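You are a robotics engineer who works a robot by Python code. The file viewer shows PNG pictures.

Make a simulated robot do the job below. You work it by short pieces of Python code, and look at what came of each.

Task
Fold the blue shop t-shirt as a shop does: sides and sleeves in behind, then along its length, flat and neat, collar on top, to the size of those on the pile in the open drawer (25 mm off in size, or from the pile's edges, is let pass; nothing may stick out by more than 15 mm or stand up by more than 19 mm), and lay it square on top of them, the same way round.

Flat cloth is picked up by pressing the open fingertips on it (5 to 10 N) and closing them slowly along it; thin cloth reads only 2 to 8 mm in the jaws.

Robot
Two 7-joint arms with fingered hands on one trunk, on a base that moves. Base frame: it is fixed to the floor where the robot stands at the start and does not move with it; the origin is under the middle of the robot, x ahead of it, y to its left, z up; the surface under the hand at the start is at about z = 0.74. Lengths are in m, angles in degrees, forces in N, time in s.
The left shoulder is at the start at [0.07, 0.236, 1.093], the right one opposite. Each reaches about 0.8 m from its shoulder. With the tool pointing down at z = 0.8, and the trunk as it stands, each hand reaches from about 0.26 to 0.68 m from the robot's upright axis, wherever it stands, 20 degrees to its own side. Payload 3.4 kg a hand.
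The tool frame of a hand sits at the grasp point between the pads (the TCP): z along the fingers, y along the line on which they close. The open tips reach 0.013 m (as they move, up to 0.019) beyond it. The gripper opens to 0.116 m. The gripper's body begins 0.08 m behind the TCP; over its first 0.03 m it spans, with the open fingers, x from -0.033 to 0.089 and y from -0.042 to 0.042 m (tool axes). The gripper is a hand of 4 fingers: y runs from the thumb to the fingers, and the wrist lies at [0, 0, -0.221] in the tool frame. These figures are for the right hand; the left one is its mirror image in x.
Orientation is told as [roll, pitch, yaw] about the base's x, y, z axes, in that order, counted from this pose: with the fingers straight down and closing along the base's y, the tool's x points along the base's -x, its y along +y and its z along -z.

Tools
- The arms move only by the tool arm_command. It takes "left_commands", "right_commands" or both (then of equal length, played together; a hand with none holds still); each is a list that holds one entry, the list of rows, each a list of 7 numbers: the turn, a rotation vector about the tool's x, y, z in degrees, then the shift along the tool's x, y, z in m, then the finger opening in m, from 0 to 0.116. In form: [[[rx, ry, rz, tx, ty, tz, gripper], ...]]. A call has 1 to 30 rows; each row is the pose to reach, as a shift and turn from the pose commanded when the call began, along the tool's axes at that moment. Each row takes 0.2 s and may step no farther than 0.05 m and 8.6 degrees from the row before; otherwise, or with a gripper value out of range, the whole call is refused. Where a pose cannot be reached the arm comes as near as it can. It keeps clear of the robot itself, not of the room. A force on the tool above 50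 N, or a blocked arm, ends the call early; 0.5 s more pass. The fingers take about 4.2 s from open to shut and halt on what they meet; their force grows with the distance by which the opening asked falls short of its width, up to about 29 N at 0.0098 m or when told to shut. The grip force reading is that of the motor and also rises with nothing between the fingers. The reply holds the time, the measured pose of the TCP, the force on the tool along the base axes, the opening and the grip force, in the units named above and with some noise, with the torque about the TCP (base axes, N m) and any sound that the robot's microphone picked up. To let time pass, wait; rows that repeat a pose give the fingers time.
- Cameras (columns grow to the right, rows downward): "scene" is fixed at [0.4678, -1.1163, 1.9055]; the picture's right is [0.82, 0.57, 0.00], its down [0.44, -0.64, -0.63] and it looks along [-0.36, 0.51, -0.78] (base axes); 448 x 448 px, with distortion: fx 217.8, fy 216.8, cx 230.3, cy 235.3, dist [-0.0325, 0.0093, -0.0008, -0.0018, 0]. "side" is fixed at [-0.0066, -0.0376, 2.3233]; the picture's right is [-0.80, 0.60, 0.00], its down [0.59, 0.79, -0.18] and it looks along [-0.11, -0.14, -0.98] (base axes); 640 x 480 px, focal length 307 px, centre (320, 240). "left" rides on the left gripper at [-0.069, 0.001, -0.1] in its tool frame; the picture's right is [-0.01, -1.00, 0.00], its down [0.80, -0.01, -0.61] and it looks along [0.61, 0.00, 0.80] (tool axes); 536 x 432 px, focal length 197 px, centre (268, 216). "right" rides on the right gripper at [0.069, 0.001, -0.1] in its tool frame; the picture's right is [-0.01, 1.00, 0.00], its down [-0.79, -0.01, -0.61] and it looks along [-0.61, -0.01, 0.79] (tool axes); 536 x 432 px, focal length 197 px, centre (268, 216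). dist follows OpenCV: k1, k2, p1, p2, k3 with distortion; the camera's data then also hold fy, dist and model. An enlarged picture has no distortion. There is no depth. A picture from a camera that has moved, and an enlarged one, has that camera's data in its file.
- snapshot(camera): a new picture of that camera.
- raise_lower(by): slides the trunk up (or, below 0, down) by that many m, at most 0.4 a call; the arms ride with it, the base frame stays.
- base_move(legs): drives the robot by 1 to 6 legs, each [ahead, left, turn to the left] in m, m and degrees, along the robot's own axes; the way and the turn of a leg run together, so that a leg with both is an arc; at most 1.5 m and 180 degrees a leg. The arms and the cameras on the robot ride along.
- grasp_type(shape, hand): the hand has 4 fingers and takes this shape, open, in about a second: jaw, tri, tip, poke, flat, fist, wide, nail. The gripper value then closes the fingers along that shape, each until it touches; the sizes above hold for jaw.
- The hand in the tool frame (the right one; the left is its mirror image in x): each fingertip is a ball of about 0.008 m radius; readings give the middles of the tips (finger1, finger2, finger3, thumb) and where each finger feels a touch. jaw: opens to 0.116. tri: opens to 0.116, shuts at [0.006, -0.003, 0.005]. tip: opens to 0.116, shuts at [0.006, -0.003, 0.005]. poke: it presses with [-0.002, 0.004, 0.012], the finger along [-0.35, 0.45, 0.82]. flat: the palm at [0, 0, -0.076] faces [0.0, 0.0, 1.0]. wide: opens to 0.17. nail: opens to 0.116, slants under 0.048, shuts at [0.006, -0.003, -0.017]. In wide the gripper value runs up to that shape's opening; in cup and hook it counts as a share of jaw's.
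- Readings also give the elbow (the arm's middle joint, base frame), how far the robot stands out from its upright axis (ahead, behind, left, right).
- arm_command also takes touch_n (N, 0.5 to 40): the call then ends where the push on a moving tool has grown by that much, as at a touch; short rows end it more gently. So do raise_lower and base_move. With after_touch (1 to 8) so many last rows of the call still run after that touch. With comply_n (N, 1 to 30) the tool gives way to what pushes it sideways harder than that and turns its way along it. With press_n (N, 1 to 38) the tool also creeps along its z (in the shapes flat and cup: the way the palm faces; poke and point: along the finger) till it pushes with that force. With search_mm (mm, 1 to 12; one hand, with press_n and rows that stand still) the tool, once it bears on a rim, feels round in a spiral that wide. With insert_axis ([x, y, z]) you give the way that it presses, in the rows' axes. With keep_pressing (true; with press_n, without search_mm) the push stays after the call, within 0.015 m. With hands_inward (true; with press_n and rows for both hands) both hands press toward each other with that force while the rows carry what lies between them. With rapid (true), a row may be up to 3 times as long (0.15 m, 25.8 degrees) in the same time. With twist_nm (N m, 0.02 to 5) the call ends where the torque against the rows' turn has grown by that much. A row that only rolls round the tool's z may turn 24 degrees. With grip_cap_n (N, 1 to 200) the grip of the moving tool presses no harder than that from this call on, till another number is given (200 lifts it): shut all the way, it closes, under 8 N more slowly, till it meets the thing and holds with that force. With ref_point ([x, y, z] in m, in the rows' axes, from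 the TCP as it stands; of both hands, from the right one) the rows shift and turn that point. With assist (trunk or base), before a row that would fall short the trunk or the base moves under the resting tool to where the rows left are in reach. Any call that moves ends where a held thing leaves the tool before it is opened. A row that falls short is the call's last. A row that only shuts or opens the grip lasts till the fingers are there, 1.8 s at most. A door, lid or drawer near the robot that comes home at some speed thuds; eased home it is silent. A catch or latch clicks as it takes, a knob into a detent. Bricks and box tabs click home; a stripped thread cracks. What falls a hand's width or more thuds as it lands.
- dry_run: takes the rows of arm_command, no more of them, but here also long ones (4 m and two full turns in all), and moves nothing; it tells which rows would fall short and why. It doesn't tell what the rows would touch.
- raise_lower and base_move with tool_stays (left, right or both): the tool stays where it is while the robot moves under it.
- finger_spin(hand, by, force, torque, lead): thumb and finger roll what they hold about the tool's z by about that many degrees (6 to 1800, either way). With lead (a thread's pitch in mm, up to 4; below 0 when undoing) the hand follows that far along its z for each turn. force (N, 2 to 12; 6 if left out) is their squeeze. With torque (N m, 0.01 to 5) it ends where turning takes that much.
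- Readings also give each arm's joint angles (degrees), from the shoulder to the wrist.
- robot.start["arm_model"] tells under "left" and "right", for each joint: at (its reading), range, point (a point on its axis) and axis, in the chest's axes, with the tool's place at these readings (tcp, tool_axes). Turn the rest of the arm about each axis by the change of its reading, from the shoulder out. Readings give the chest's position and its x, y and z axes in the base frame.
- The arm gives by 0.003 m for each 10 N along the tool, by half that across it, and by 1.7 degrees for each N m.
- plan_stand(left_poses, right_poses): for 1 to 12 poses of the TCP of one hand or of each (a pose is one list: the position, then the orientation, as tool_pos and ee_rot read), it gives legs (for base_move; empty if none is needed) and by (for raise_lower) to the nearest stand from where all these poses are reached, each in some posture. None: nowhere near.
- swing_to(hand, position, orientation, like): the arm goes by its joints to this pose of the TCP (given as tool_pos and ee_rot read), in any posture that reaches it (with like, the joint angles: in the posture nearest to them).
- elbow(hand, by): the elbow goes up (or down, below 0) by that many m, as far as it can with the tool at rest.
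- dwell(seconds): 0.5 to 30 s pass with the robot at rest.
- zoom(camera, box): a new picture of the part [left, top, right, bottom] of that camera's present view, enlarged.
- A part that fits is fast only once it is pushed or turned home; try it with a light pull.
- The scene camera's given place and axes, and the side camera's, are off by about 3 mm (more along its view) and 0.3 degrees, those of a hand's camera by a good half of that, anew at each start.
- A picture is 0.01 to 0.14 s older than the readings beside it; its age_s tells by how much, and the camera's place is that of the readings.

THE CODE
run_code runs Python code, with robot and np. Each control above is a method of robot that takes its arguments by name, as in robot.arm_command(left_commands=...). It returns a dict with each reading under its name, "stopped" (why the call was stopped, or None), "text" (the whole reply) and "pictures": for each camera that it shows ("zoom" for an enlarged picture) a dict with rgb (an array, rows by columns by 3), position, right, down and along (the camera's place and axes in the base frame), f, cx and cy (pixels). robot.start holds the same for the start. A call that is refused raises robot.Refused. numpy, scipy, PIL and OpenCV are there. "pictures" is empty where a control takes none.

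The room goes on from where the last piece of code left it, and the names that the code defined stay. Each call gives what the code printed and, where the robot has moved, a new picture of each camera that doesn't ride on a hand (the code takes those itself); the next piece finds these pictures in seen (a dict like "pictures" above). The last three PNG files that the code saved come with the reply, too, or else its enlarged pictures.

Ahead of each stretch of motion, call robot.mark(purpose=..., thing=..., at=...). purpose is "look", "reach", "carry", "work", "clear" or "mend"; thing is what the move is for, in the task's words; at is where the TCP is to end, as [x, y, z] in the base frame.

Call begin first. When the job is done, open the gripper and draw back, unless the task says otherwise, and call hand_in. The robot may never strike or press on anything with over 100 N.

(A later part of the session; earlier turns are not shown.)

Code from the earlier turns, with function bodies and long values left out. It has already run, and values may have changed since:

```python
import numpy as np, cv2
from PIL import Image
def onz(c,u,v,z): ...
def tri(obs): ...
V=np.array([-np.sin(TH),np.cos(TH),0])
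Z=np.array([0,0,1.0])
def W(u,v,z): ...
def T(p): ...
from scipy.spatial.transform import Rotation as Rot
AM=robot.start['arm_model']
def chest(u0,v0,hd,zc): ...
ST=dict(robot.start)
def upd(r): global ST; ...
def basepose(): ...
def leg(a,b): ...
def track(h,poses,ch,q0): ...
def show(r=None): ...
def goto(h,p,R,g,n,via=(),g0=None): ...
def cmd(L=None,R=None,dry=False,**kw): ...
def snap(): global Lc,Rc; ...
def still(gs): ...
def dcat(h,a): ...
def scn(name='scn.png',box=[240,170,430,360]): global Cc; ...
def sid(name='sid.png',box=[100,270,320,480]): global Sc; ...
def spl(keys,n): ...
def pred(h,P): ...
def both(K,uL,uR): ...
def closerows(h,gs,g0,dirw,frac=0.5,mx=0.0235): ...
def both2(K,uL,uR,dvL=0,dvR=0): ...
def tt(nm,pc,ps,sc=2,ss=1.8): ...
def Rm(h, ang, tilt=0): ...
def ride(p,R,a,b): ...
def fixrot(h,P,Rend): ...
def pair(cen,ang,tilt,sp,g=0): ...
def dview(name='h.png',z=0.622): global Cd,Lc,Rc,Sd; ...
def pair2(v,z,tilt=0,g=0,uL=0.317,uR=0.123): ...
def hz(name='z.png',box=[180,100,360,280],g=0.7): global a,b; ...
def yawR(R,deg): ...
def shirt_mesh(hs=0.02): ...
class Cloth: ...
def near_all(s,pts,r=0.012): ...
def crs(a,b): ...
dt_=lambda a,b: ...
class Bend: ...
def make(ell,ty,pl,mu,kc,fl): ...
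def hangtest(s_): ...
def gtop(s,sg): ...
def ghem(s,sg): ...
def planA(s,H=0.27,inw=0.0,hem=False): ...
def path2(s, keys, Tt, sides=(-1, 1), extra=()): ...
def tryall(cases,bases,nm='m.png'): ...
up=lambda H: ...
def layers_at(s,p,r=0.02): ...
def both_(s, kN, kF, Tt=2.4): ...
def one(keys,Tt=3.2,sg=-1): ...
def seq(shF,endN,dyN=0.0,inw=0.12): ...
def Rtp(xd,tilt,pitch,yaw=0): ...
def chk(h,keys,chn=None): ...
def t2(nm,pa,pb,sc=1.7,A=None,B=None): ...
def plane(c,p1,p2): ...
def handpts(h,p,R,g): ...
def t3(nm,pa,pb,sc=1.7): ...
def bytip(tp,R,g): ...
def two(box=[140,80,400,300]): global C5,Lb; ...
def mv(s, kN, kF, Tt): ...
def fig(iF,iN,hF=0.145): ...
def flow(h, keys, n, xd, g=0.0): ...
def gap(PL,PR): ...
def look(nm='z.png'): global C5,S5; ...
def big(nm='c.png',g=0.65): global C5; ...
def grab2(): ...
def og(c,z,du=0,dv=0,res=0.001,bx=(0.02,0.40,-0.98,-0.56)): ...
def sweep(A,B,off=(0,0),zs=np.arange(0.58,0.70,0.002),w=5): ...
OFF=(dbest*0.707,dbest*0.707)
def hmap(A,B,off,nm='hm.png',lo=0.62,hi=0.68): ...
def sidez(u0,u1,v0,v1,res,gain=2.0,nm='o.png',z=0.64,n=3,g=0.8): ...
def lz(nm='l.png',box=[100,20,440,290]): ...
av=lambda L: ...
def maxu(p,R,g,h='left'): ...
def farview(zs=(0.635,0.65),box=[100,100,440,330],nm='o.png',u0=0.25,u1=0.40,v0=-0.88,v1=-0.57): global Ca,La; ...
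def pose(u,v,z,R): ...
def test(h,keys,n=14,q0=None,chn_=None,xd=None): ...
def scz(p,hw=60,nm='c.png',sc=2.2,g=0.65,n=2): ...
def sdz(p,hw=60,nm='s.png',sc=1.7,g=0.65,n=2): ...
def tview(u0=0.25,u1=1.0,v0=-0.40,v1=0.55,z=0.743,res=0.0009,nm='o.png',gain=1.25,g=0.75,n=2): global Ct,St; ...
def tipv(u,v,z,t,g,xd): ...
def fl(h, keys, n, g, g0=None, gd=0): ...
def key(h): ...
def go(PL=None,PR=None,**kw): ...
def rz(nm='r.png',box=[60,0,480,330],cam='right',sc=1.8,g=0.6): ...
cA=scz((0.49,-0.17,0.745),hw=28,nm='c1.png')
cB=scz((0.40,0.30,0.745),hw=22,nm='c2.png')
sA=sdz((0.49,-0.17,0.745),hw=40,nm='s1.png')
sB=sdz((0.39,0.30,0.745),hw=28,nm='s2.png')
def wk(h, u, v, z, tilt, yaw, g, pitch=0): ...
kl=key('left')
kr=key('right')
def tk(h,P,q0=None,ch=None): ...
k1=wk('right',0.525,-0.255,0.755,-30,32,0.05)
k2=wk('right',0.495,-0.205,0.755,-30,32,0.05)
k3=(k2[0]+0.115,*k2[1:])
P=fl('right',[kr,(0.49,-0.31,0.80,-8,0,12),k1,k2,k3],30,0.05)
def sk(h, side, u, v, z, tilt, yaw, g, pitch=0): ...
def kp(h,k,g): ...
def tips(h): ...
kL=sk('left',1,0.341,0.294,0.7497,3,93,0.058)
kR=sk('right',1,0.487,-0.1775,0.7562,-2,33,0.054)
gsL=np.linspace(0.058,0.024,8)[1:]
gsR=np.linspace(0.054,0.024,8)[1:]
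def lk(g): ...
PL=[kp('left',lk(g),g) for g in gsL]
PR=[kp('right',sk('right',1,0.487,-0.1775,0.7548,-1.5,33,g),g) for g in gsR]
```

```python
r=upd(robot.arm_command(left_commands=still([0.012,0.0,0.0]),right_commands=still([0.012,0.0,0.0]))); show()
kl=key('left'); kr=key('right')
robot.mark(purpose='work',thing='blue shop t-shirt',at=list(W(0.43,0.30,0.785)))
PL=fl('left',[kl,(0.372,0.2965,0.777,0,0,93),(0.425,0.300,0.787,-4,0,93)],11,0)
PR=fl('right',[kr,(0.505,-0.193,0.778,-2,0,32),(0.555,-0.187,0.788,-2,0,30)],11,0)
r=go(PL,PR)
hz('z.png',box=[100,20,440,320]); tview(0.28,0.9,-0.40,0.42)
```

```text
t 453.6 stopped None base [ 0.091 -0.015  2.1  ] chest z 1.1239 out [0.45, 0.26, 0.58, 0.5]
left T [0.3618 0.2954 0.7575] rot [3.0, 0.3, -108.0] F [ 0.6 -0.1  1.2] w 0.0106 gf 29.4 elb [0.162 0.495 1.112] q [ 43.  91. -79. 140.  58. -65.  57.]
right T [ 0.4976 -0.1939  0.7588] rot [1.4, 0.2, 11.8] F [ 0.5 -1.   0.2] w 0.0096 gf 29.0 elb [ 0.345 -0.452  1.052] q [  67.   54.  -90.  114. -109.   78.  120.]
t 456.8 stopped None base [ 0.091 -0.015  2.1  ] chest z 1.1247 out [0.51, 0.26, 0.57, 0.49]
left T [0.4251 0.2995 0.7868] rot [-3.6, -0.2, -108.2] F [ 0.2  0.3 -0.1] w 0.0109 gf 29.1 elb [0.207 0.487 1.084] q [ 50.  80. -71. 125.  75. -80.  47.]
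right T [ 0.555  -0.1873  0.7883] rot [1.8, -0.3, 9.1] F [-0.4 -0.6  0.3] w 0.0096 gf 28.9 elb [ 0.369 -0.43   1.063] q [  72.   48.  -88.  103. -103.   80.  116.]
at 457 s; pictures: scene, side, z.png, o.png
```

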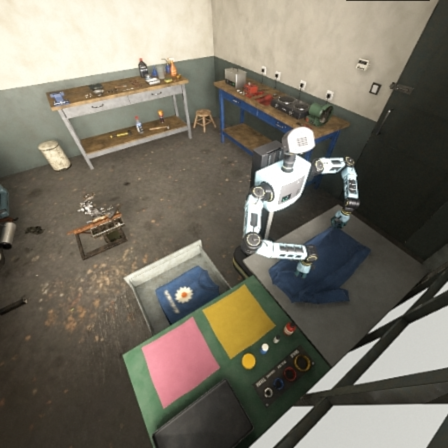

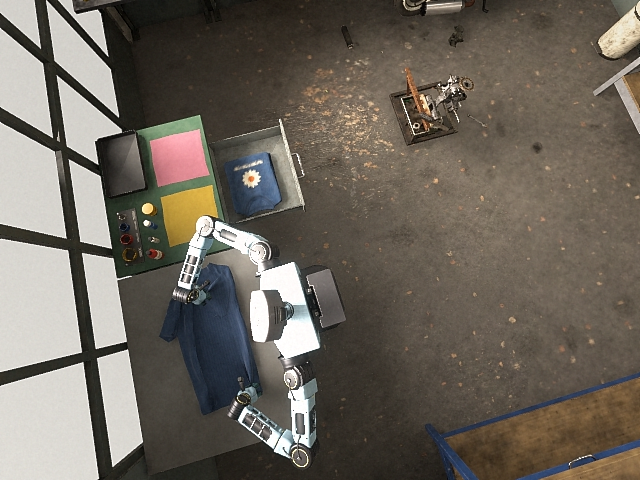

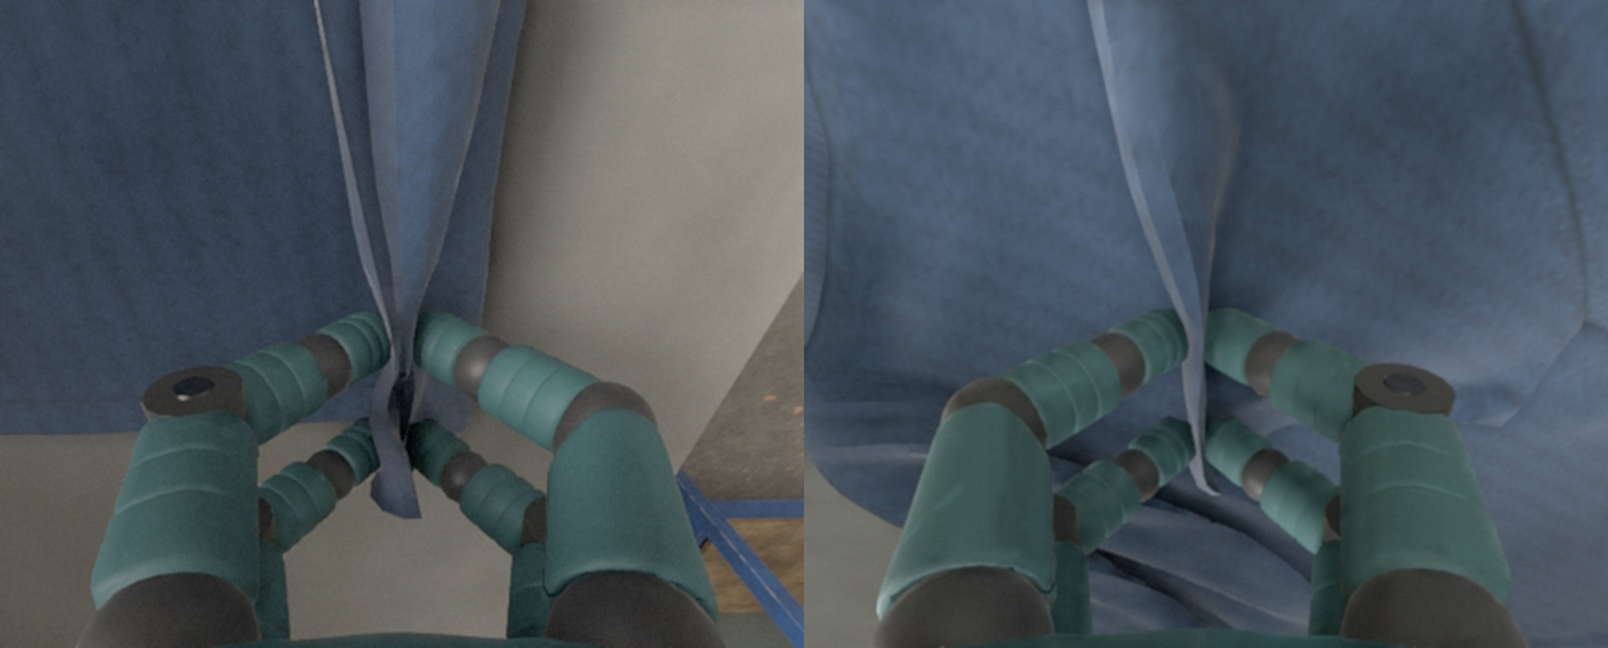

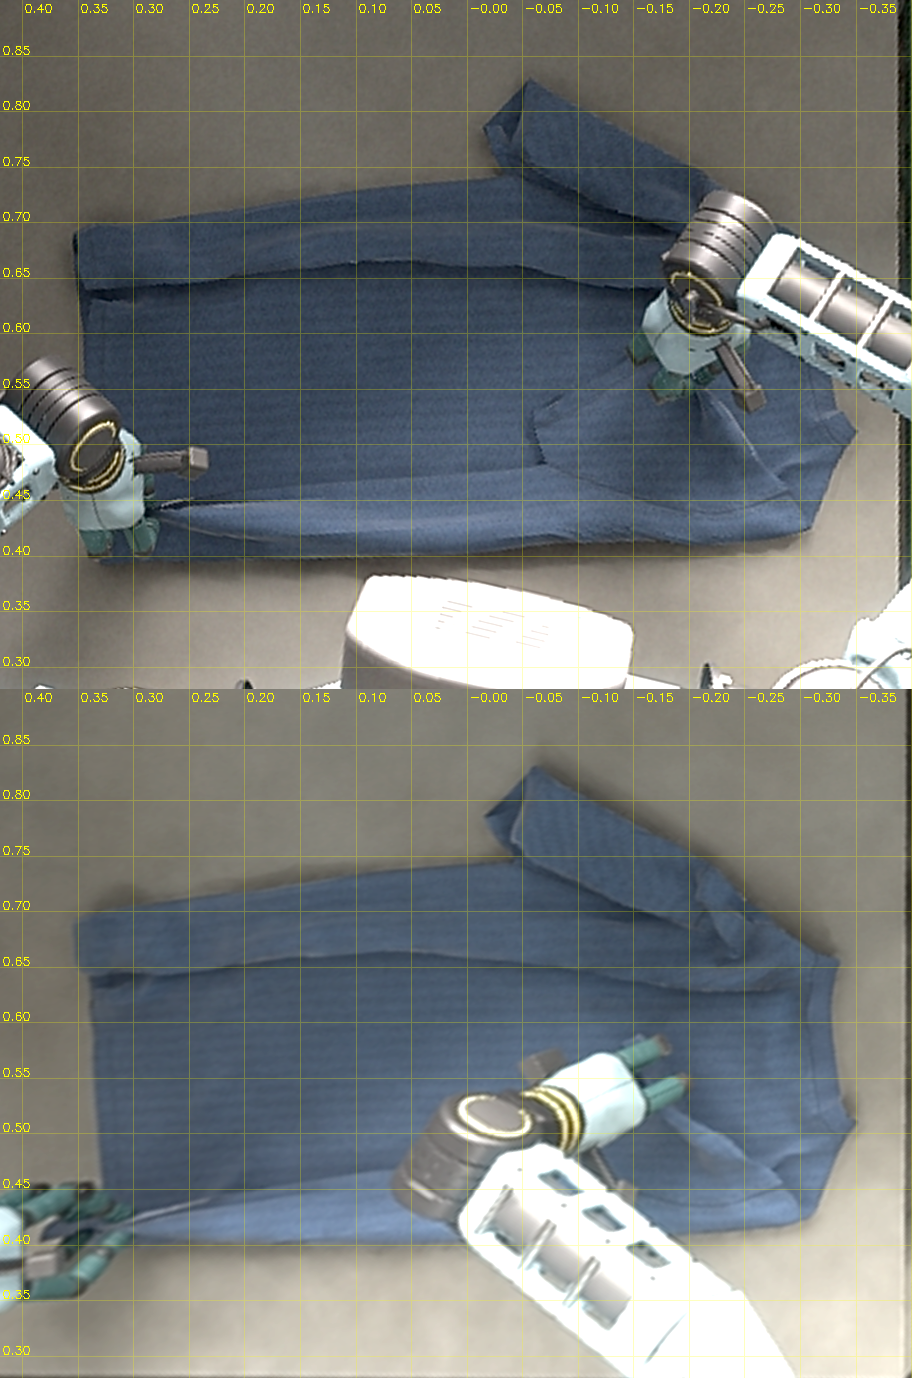

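```python
kl=key('left'); kr=key('right')
robot.mark(purpose='work',thing='blue shop t-shirt',at=list(W(0.453,0.301,0.771)))
PL=fl('left',[kl,(0.441,0.3005,0.781,-12,0,93),(0.453,0.301,0.771,-20,0,93)],9,0)
PR=fl('right',[kr,(0.58,-0.186,0.783,-10,0,32),(0.598,-0.186,0.771,-20,0,33)],9,0)
r=go(PL,PR)
hz('z.png',box=[100,20,440,320]); tview(0.28,0.9,-0.40,0.42)
```

```text
t 459.8 stopped None base [ 0.091 -0.015  2.1  ] chest z 1.1252 out [0.59, 0.26, 0.54, 0.47]
left T [0.4527 0.3008 0.7709] rot [-20.2, 0.0, -108.6] F [ 0.8 -0.  -0.1] w 0.0109 gf 28.8 elb [0.272 0.457 1.051] q [ 57.  63. -75. 102.  85. -94.  38.]
right T [ 0.5978 -0.1863  0.7714] rot [20.1, -0.2, 11.4] F [-0.1 -1.1  0.3] w 0.0099 gf 29.6 elb [ 0.381 -0.407  1.043] q [ 67.  42. -82.  77. -84.  78.  90.]
at 461 s; pictures: scene, side, z.png, o.png
```

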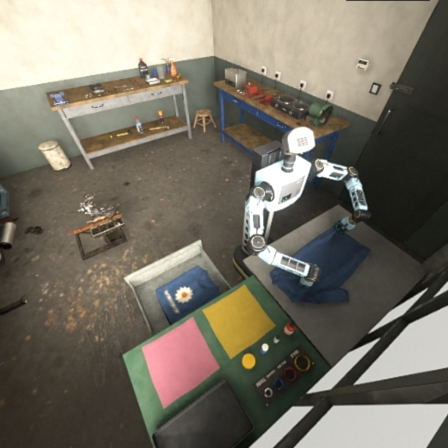

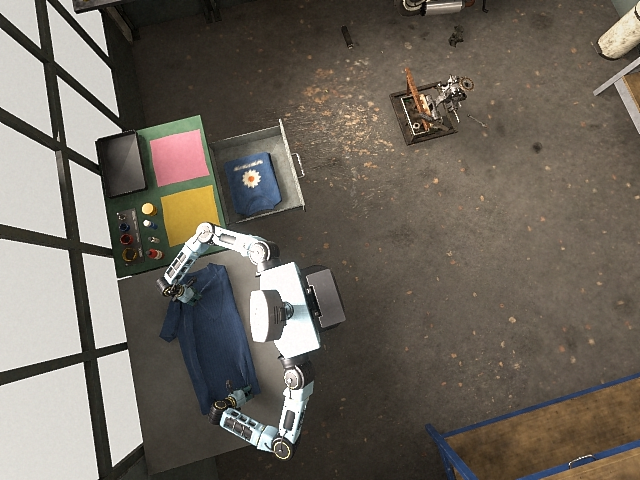

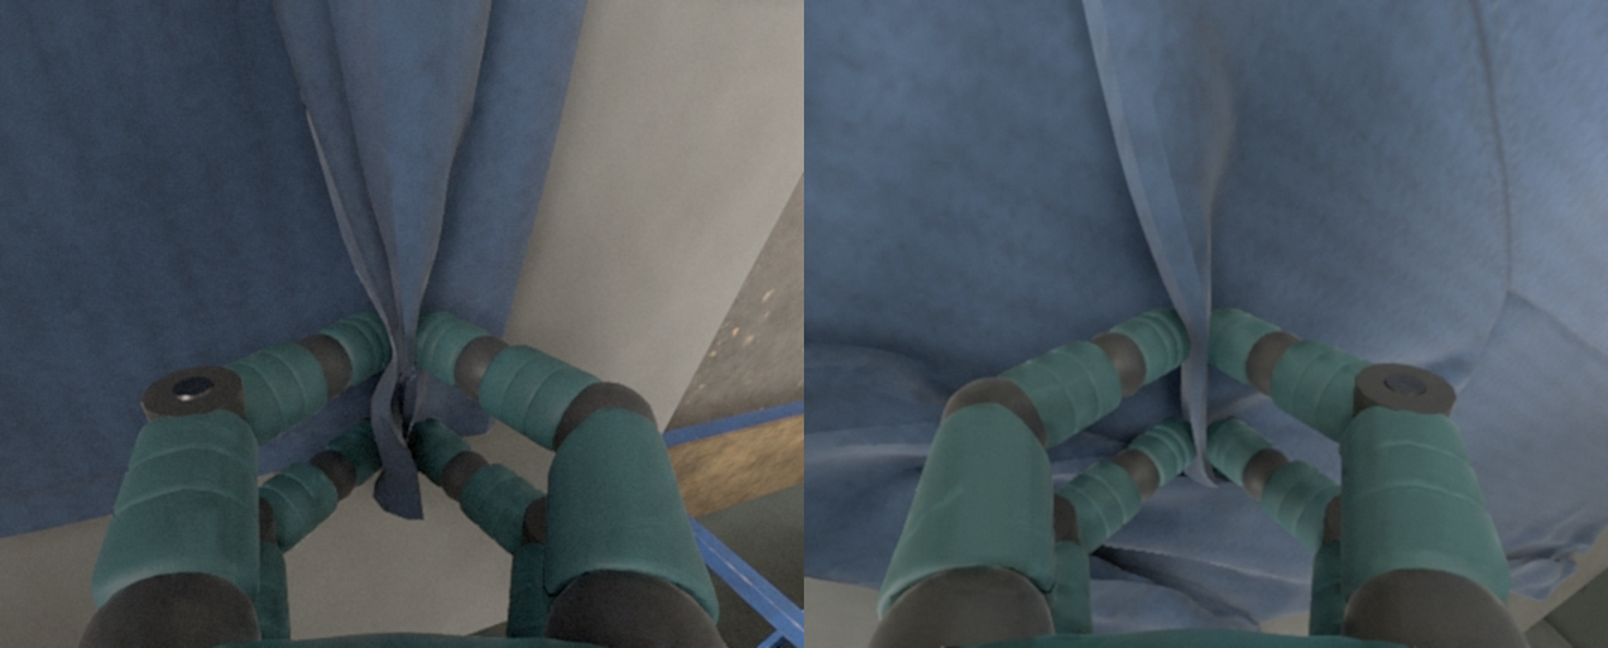

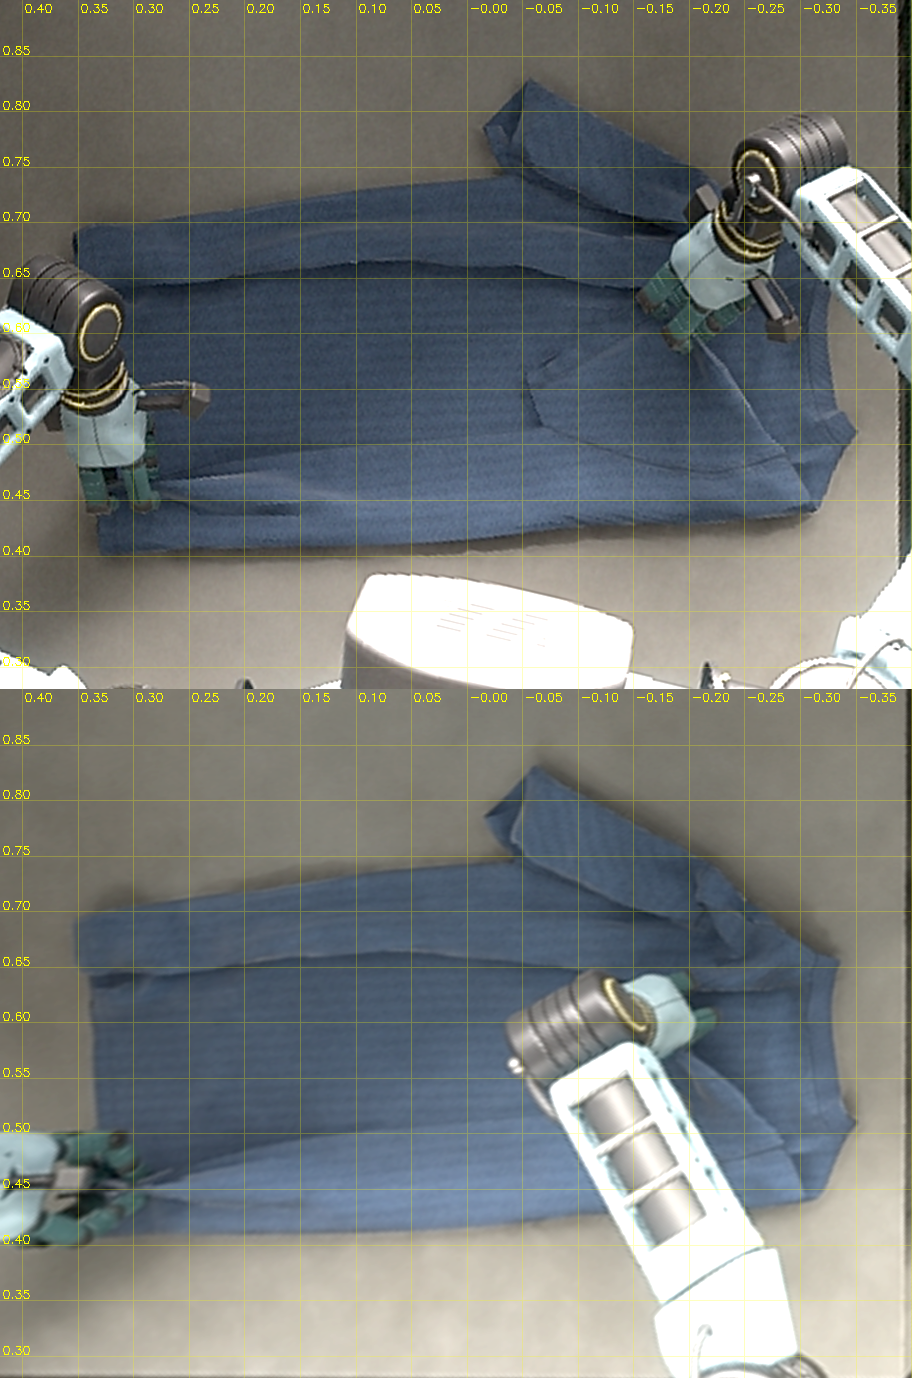

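```python
kl=key('left'); kr=key('right')
def side_tip(h,side,k,g):
    R=Rtp(1 if h=='left' else -1,*k[3:6]); d=Rot.from_rotvec(Z*np.radians(k[5])).apply(V); e=R[:,1]*np.sign(R[:,1]@d)
    return T(W(*k[:3])+side*e*(g/2+0.008)+R[:,2]*0.005)
aL=side_tip('left',1,kl,0.011); aR=side_tip('right',1,kr,0.010); print(aL,aR)
gs=[0.017,0.023,0.029,0.035,0.041,0.047,0.053,0.059,0.065,0.070]
PL=[];PR=[]
for i,g in enumerate(gs):
    t=(i+1)/len(gs); tl=-20+14*t
    PL.append(kp('left',sk('left',1,aL[0],aL[1],aL[2]-0.002*t,tl,93,g),g))
    PR.append(kp('right',sk('right',1,aR[0],aR[1],aR[2]+0.001*t,tl,33,g),g))
print([round(side_tip('left',-1,(*T(p),-20+14*(i+1)/10,0,93),g)[2],4) for i,(p,R,g) in enumerate(PL)])
robot.mark(purpose='clear',thing='blue shop t-shirt',at=list(PL[-1][0]))
r=go(PL,PR)
hz('z.png',box=[100,20,440,320]); tview(0.28,0.9,-0.40,0.42)
```

```text
[0.4383 0.3001 0.7709] [ 0.5903 -0.1746  0.7712]
[np.float64(0.7601), np.float64(0.7589), np.float64(0.758), np.float64(0.7574), np.float64(0.757), np.float64(0.757), np.float64(0.7573), np.float64(0.7578), np.float64(0.7586), np.float64(0.7599)]
t 463.7 stopped None base [ 0.091 -0.015  2.1  ] chest z 1.1252 out [0.58, 0.26, 0.55, 0.46]
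left T [0.481  0.3024 0.7701] rot [-6.0, -0.1, -108.1] F [-0.3  0.2 -0.1] w 0.0693 gf 0.0 elb [0.254 0.467 1.059] q [ 55.  68. -74. 109.  77. -83.  41.]
right T [ 0.6142 -0.2109  0.772 ] rot [6.1, 0.4, 11.8] F [ 0.4 -0.8  0.1] w 0.069 gf 0.0 elb [ 0.385 -0.407  1.056] q [ 71.  42. -86.  81. -96.  79.  98.]
at 464 s; pictures: scene, side, z.png, o.png
```

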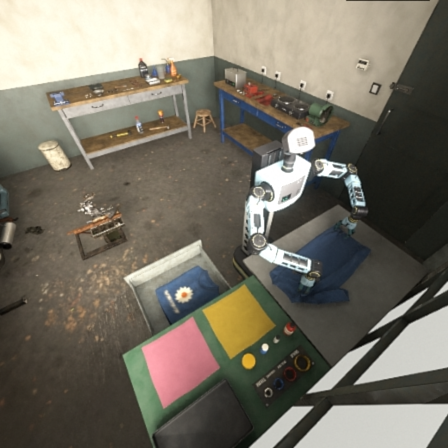

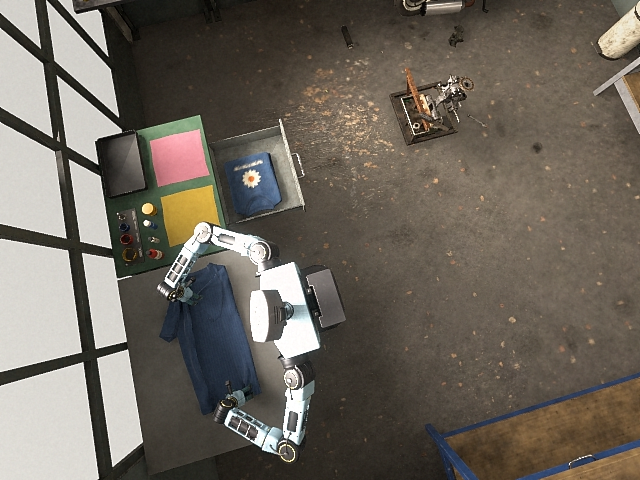

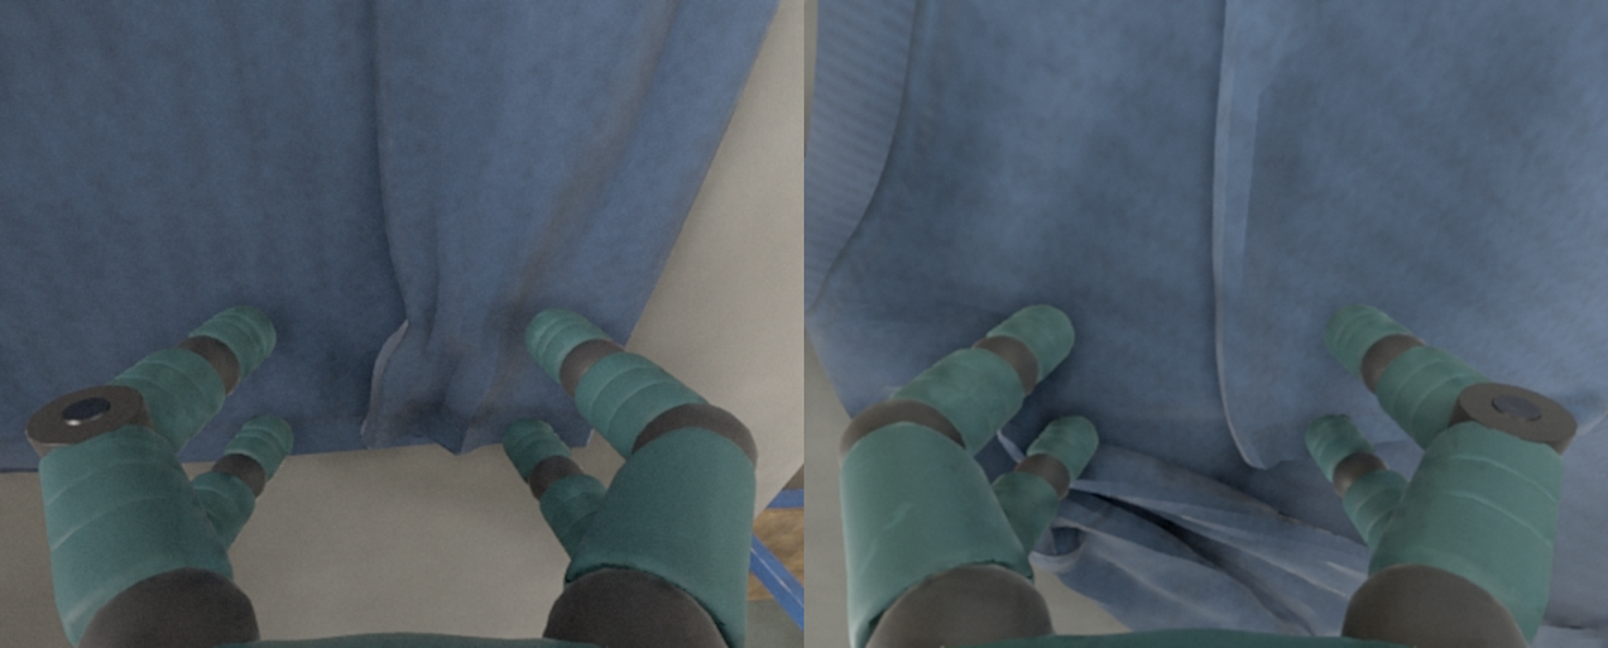

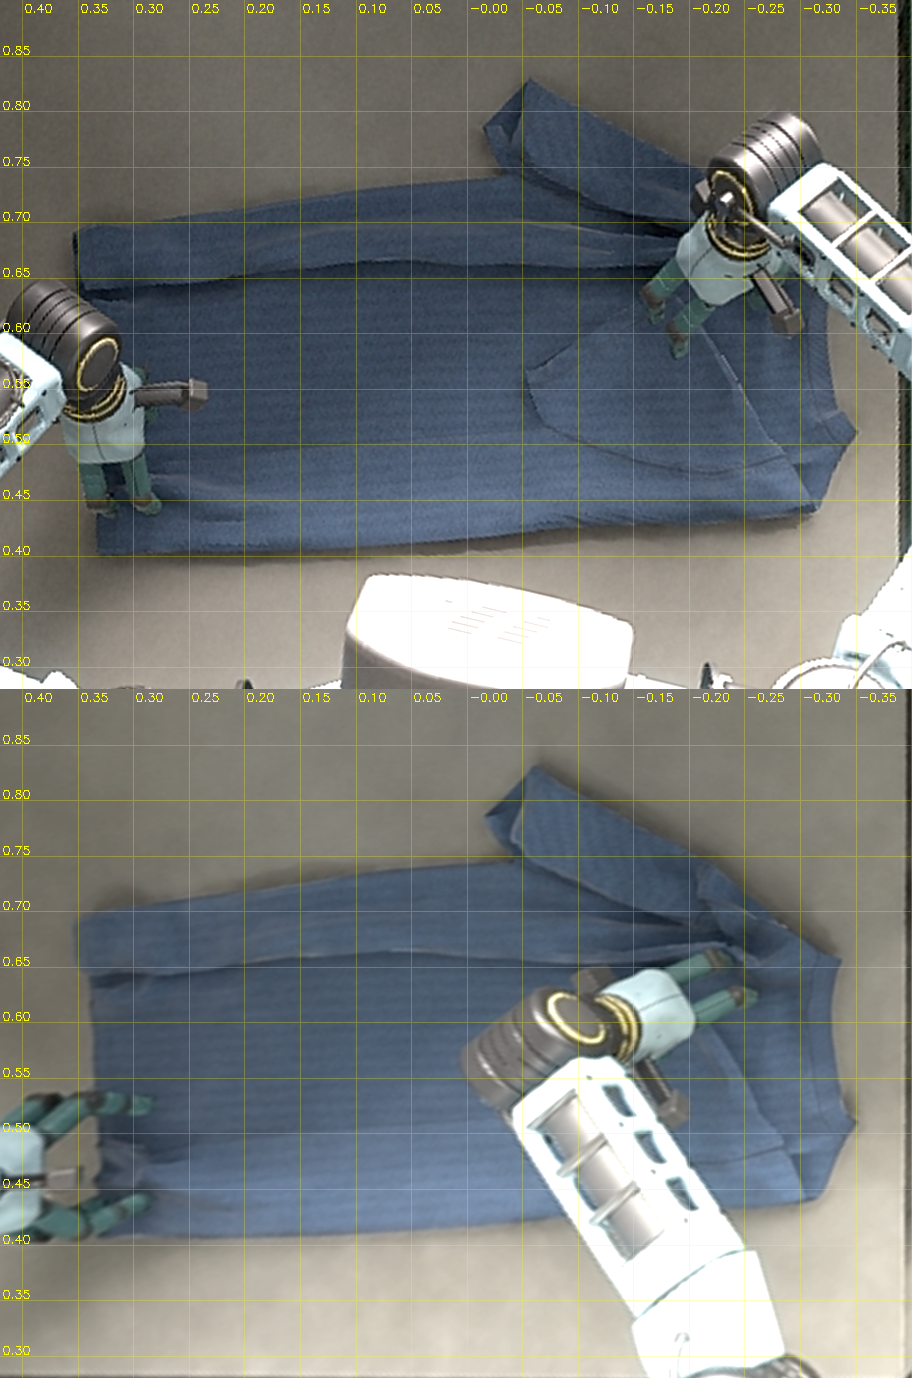

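```python
cC=scz((0.68,0.31,0.745),hw=18,nm='c1.png'); sC=sdz((0.68,0.31,0.745),hw=24,nm='s1.png')
cD=scz((0.78,-0.09,0.745),hw=26,nm='c2.png'); sD=sdz((0.78,-0.09,0.745),hw=32,nm='s2.png')
def pair_(a,b,nm):
    A=Image.open(a).convert('RGB'); B=Image.open(b).convert('RGB'); o=Image.new('RGB',(A.width+B.width,max(A.height,B.height))); o.paste(A,(0,0)); o.paste(B,(A.width,0)); o.save(nm); print(A.size,B.size)
pair_('c1.png','s1.png','p1.png'); pair_('c2.png','s2.png','p2.png')
import os
for f in ('c1.png','s1.png','c2.png','s2.png'): os.remove(f)
```

```text
(985, 985) (1088, 816)
(985, 985) (1088, 816)
at 464 s; pictures: none, as the robot has not moved
```

```python
def pair2(a,b,nm,sa=2.2,sb=1.7,g=0.65):
    f=lambda c,s:Image.fromarray((255*(c['rgb']/255)**g).astype(np.uint8)).resize((int(c['rgb'].shape[1]*s),int(c['rgb'].shape[0]*s)),Image.BICUBIC)
    A,B=f(a,sa),f(b,sb); o=Image.new('RGB',(A.width+B.width,max(A.height,B.height))); o.paste(A,(0,0)); o.paste(B,(A.width,0)); o.save(nm); print(A.size,B.size)
pair2(cC,sC,'p1.png',2,1.5); pair2(cD,sD,'p2.png',2,1.5)
```

```text
(896, 896) (960, 720)
(896, 896) (960, 720)
at 464 s; pictures: p1.png, p2.png
```

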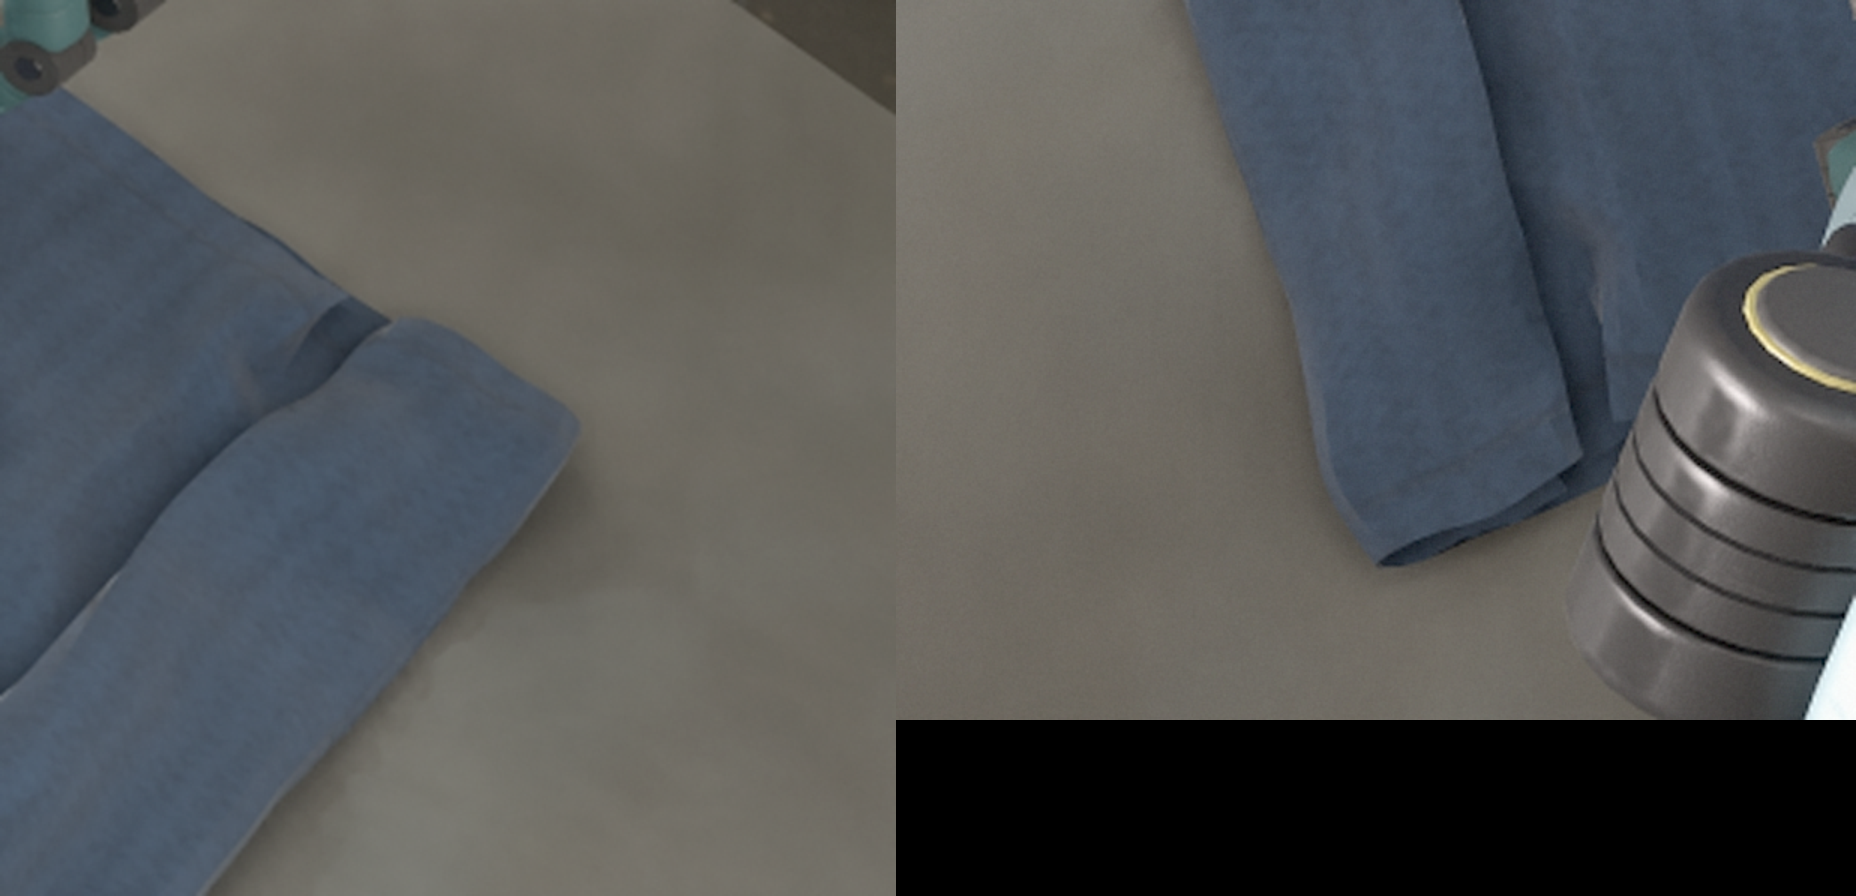

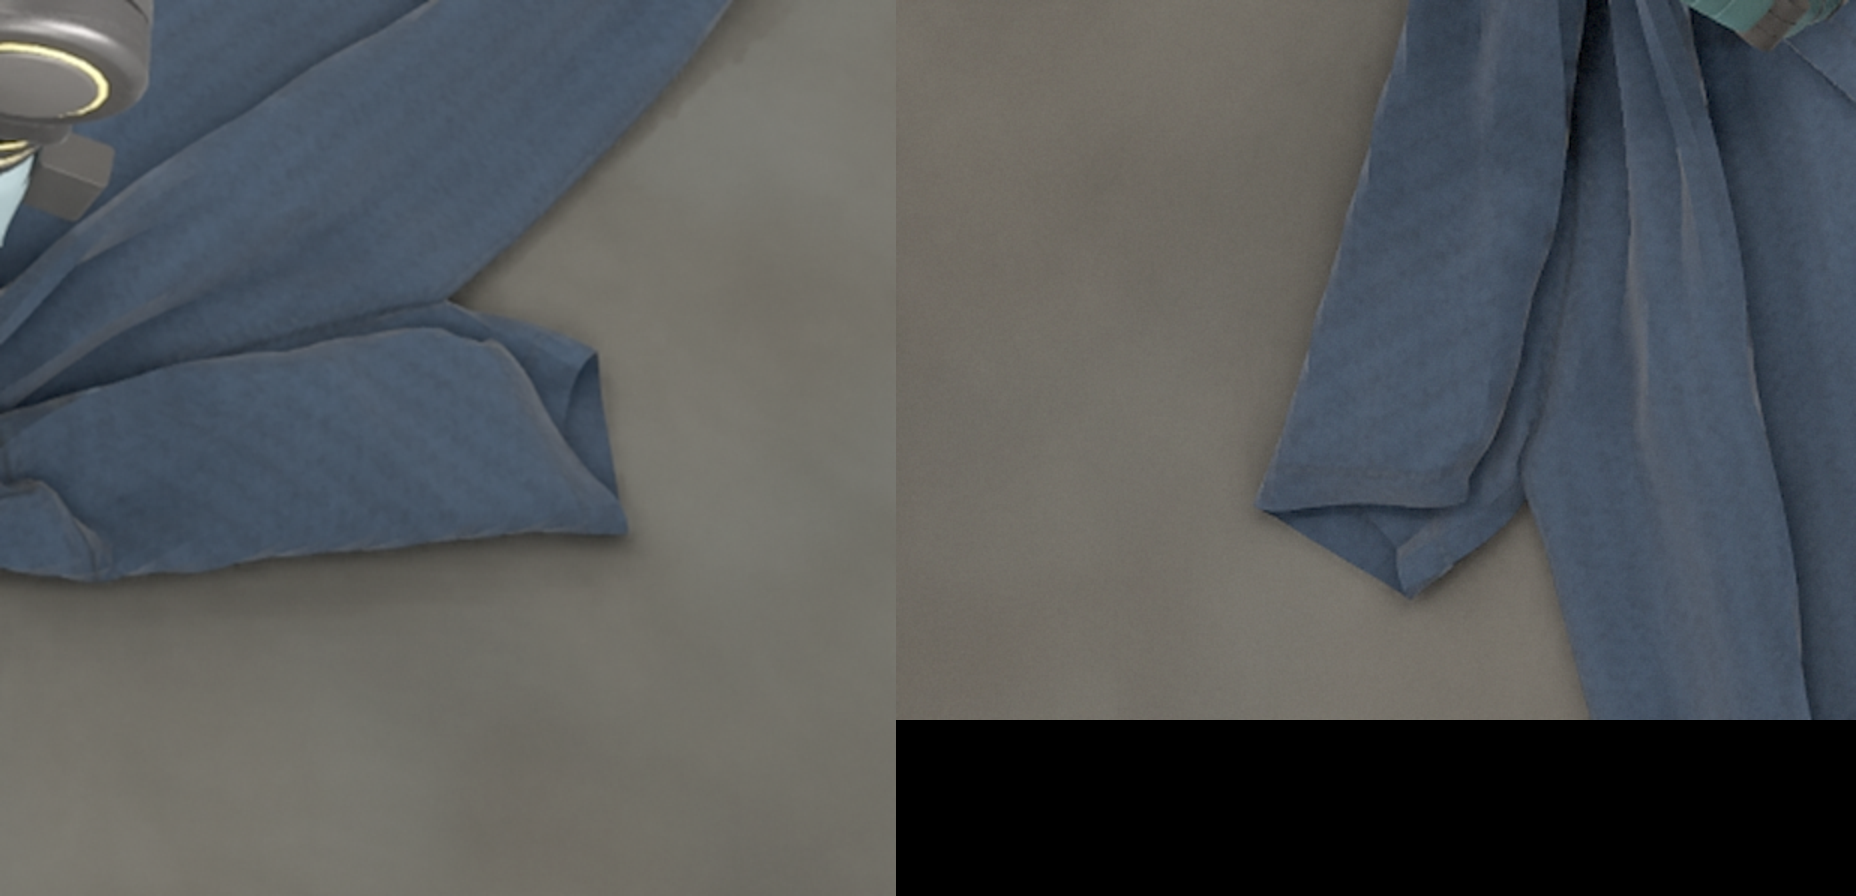

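```python
def t2(c,s,a,b,nm):
    p,e=tri([(c,a[0]/2,a[1]/2),(s,(b[0]-896)/1.5,b[1]/1.5)]); print(nm,np.round(T(p),4),np.round(e[0],4))
t2(cD,sD,(492,343),(1466,501),'tip'); t2(cD,sD,(628,533),(1260,510),'outer'); t2(cD,sD,(598,352),(1410,599),'lower'); t2(cD,sD,(447,300),(1528,500),'armpit'); t2(cD,sD,(440,327),(1472,465),'seam')
t2(cC,sC,(580,425),(1380,565),'hem corner'); t2(cC,sC,(400,318),(1582,456),'fold2'); t2(cC,sC,(345,297),(1612,420),'wrinkle')
def curve_h(c,s,ca,sb,nm):
    A=np.array(ca,float)/2; B=(np.array(sb,float)-[896,0])/1.5
    for a in A:
        best=[]
        for z in np.arange(0.73,0.79,0.0005):
            p=onz(c,*a,z); q=np.array([onz(s,*b,z) for b in B]); d=min(np.linalg.norm(p-(x+(y-x)*np.clip((p-x)@(y-x)/((y-x)@(y-x)),0,1))) for x,y in zip(q[:-1],q[1:])); best.append((d,z,p))
        d,z,p=min(best,key=lambda t:t[0]); print(nm,np.round(T(p),4),round(d,4))
curve_h(cD,sD,[(400,328),(340,340),(280,351),(200,362),(100,392)],[(1472,465),(1495,430),(1515,385),(1527,335),(1533,290),(1555,235),(1568,150),(1577,60),(1585,0)],'seam')
curve_h(cD,sD,[(560,533),(450,542),(350,552)],[(1260,510),(1285,430),(1310,355),(1335,275),(1360,190),(1385,90),(1405,10)],'outer')
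print(OFF)
```

```text
tip [ 0.7633 -0.0398  0.7401] 0.0006
outer [ 0.8319 -0.0551  0.7358] 0.0005
lower [ 0.7858 -0.0141  0.7423] 0.0005
armpit [ 0.7447 -0.0353  0.7353] 0.0017
seam [ 0.7525 -0.0525  0.7479] 0.004
hem corner [0.6921 0.3545 0.7407] 0.0004
fold2 [0.6419 0.3446 0.7407] 0.0015
wrinkle [0.6307 0.3369 0.7436] 0.0002
seam [ 0.7421 -0.0665  0.7465] 0.0
seam [ 0.7333 -0.0854  0.744 ] 0.0001
seam [ 0.7245 -0.1056  0.744 ] 0.0001
seam [ 0.7119 -0.1314  0.744 ] 0.0002
seam [ 0.7002 -0.1683  0.7445] 0.0001
outer [ 0.8189 -0.0765  0.739 ] 0.0
outer [ 0.8005 -0.1093  0.739 ] 0.0
outer [ 0.7842 -0.1399  0.7395] 0.0002
(np.float64(0.0), np.float64(0.0))
at 464 s; pictures: none, as the robot has not moved
```

```python
gL=sk('left',1,0.653,0.315,0.7595,-6.5,95,0.046); gR=sk('right',-1,0.782,-0.103,0.7562,2,64,0.051)
print(np.round(gL,4),np.round(gR,4))
def flq(h,keys,n,g=0): return fl(h,keys,n,g)
kl=key('left'); kr=key('right')
for b in ((0.16,0.0,2),(0.19,0.01,4),(0.22,0.02,4),(0.19,0.0,10)):
    ch=chest(*b,ST['chest position'][2]); print(b)
    KL=[(kl[0]+b[0]-0.091,kl[1],0.80,*kl[3:]),gL,(0.73,0.315,0.815,-10,0,93),(0.675,0.315,0.84,0,0,93),(0.595,0.312,0.772,20,0,93)]
    KR=[(kr[0]+b[0]-0.091,kr[1],0.80,*kr[3:]),gR,(0.83,-0.16,0.89,0,0,80),(0.705,-0.18,0.94,0,0,100),(0.52,-0.20,0.775,20,0,150)]
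    tk('left',flq('left',KL,40),ch=ch); tk('right',flq('right',KR,40),ch=ch)
```

```text
[ 0.6842  0.3177  0.761  -6.5     0.     95.    ] [ 0.7518 -0.0882  0.76    2.      0.     64.    ]
(0.16, 0.0, 2)
left err 0.0 0.0 q [52.0, 74.0, -76.0, 120.0, 52.0, -63.0, 54.0] margin 19 5 elbow [0.3, 0.5, 1.07] zmin 1.04
right err 0.0274 24.6 q [113.0, 72.0, -147.0, 132.0, -111.0, 40.0, 5.0] margin 0 3 elbow [0.34, -0.48, 1.14] zmin 1.05
(0.19, 0.01, 4)
left err 0.0 0.0 q [51.0, 73.0, -77.0, 125.0, 49.0, -65.0, 58.0] margin 18 5 elbow [0.31, 0.51, 1.06] zmin 1.03
right err 0.0 0.0 q [64.0, 89.0, -99.0, 139.0, -117.0, 48.0, -1.0] margin 4 3 elbow [0.32, -0.49, 1.11] zmin 1.05
(0.22, 0.02, 4)
left err 0.0 0.0 q [49.0, 76.0, -78.0, 131.0, 46.0, -65.0, 62.0] margin 13 3 elbow [0.32, 0.52, 1.07] zmin 1.03
right err 0.0019 2.1 q [99.0, 98.0, -137.0, 144.0, -121.0, 50.0, -5.0] margin 0 3 elbow [0.31, -0.48, 1.1] zmin 1.05
(0.19, 0.0, 10)
left err 0.0 0.0 q [53.0, 65.0, -77.0, 119.0, 51.0, -67.0, 52.0] margin 19 5 elbow [0.29, 0.5, 1.05] zmin 1.03
right err 0.001 1.1 q [85.0, 99.0, -123.0, 143.0, -122.0, 48.0, 0.0] margin 0 3 elbow [0.32, -0.49, 1.11] zmin 1.05
at 464 s; pictures: none, as the robot has not moved
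```

```python
for b in ((0.18,0.04,2),(0.19,0.05,2)):
    ch=chest(*b,ST['chest position'][2]); print(b)
    KL=[(kl[0]+b[0]-0.091,kl[1],0.80,*kl[3:]),gL,(0.73,0.315,0.815,-10,0,93),(0.675,0.315,0.84,0,0,93),(0.595,0.312,0.772,20,0,93)]
    KR=[(kr[0]+b[0]-0.091,kr[1],0.80,*kr[3:]),gR,(0.815,-0.16,0.895,4,0,80),(0.705,-0.18,0.94,0,0,100),(0.52,-0.20,0.775,14,0,150)]
    tk('left',flq('left',KL,40),ch=ch); tk('right',flq('right',KR,40),ch=ch)
# lift toward the next grasps, to where the drive then carries the hands over them
b=(0.185,0.04,2.1); d=np.array(b[:2])-basepose()[:2]
eL=(gL[0]-d[0]-0.004,gL[1]-d[1],0.80,*gL[3:]); eR=(gR[0]-d[0]-0.004,gR[1]-d[1],0.805,*gR[3:])
PL=fl('left',[kl,(kl[0]+0.012,kl[1]-0.003,0.795,*kl[3:]),eL],12,0.046,g0=0.069,gd=4)
PR=fl('right',[kr,(kr[0]+0.002,kr[1]+0.004,0.80,-4,0,36),eR],12,0.051,g0=0.069,gd=4)
tk('left',PL); tk('right',PR)
robot.mark(purpose='reach',thing='blue shop t-shirt',at=list(W(*gR[:3])))
r=go(PL,PR)
r=upd(robot.base_move(legs=[leg(basepose(),b)])); show()
hz('z.png',box=[100,20,440,320]); tview(0.28,0.9,-0.40,0.42)
```

```text
(0.18, 0.04, 2)
left err 0.0 0.0 q [51.0, 70.0, -78.0, 125.0, 47.0, -68.0, 63.0] margin 18 5 elbow [0.33, 0.53, 1.06] zmin 1.03
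right err 0.0 0.0 q [67.0, 86.0, -97.0, 134.0, -112.0, 56.0, -6.0] margin 10 3 elbow [0.31, -0.46, 1.1] zmin 1.05
(0.19, 0.05, 2)
left err 0.0 0.0 q [51.0, 70.0, -78.0, 128.0, 46.0, -69.0, 65.0] margin 16 3 elbow [0.34, 0.54, 1.05] zmin 1.03
right err 0.0 0.0 q [67.0, 89.0, -98.0, 135.0, -112.0, 55.0, -8.0] margin 8 3 elbow [0.3, -0.45, 1.11] zmin 1.05
left err 0.0 0.0 q [65.0, 46.0, -73.0, 82.0, 77.0, -92.0, 37.0] margin 23 5 elbow [0.34, 0.4, 1.04] zmin 1.04
right err 0.0 0.0 q [77.0, 27.0, -89.0, 72.0, -101.0, 82.0, 74.0] margin 32 5 elbow [0.42, -0.34, 1.07] zmin 1.06
t 466.9 stopped None base [ 0.091 -0.015  2.1  ] chest z 1.1245 out [0.63, 0.26, 0.49, 0.4]
left T [0.5868 0.2622 0.7998] rot [-6.6, 0.1, -106.5] F [-0.1  0.7 -0.3] w 0.0465 gf 0.0 elb [0.34  0.405 1.046] q [ 66.  46. -73.  83.  78. -92.  38.]
right T [ 0.6535 -0.1429  0.8059] rot [-2.1, 0.0, 42.9] F [-0.1 -0.7  0.5] w 0.0512 gf 0.0 elb [ 0.422 -0.346  1.07 ] q [  77.   28.  -88.   74. -102.   82.   74.]
t 468.8 stopped None base [0.184 0.032 1.8  ] chest z 1.1245 out [0.63, 0.26, 0.49, 0.4]
left T [0.6797 0.3164 0.8003] rot [-6.6, 0.1, -106.3] F [ 0.1  0.  -0.1] w 0.0465 gf 0.2 elb [0.434 0.46  1.046] q [ 66.  46. -73.  83.  78. -92.  38.]
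right T [ 0.7469 -0.089   0.8058] rot [-2.1, 0.0, 42.9] F [ 0.6 -0.7  0.8] w 0.0512 gf 0.0 elb [ 0.515 -0.292  1.07 ] q [  77.   28.  -88.   74. -102.   82.   74.]
at 469 s; pictures: scene, side, z.png, o.png
```

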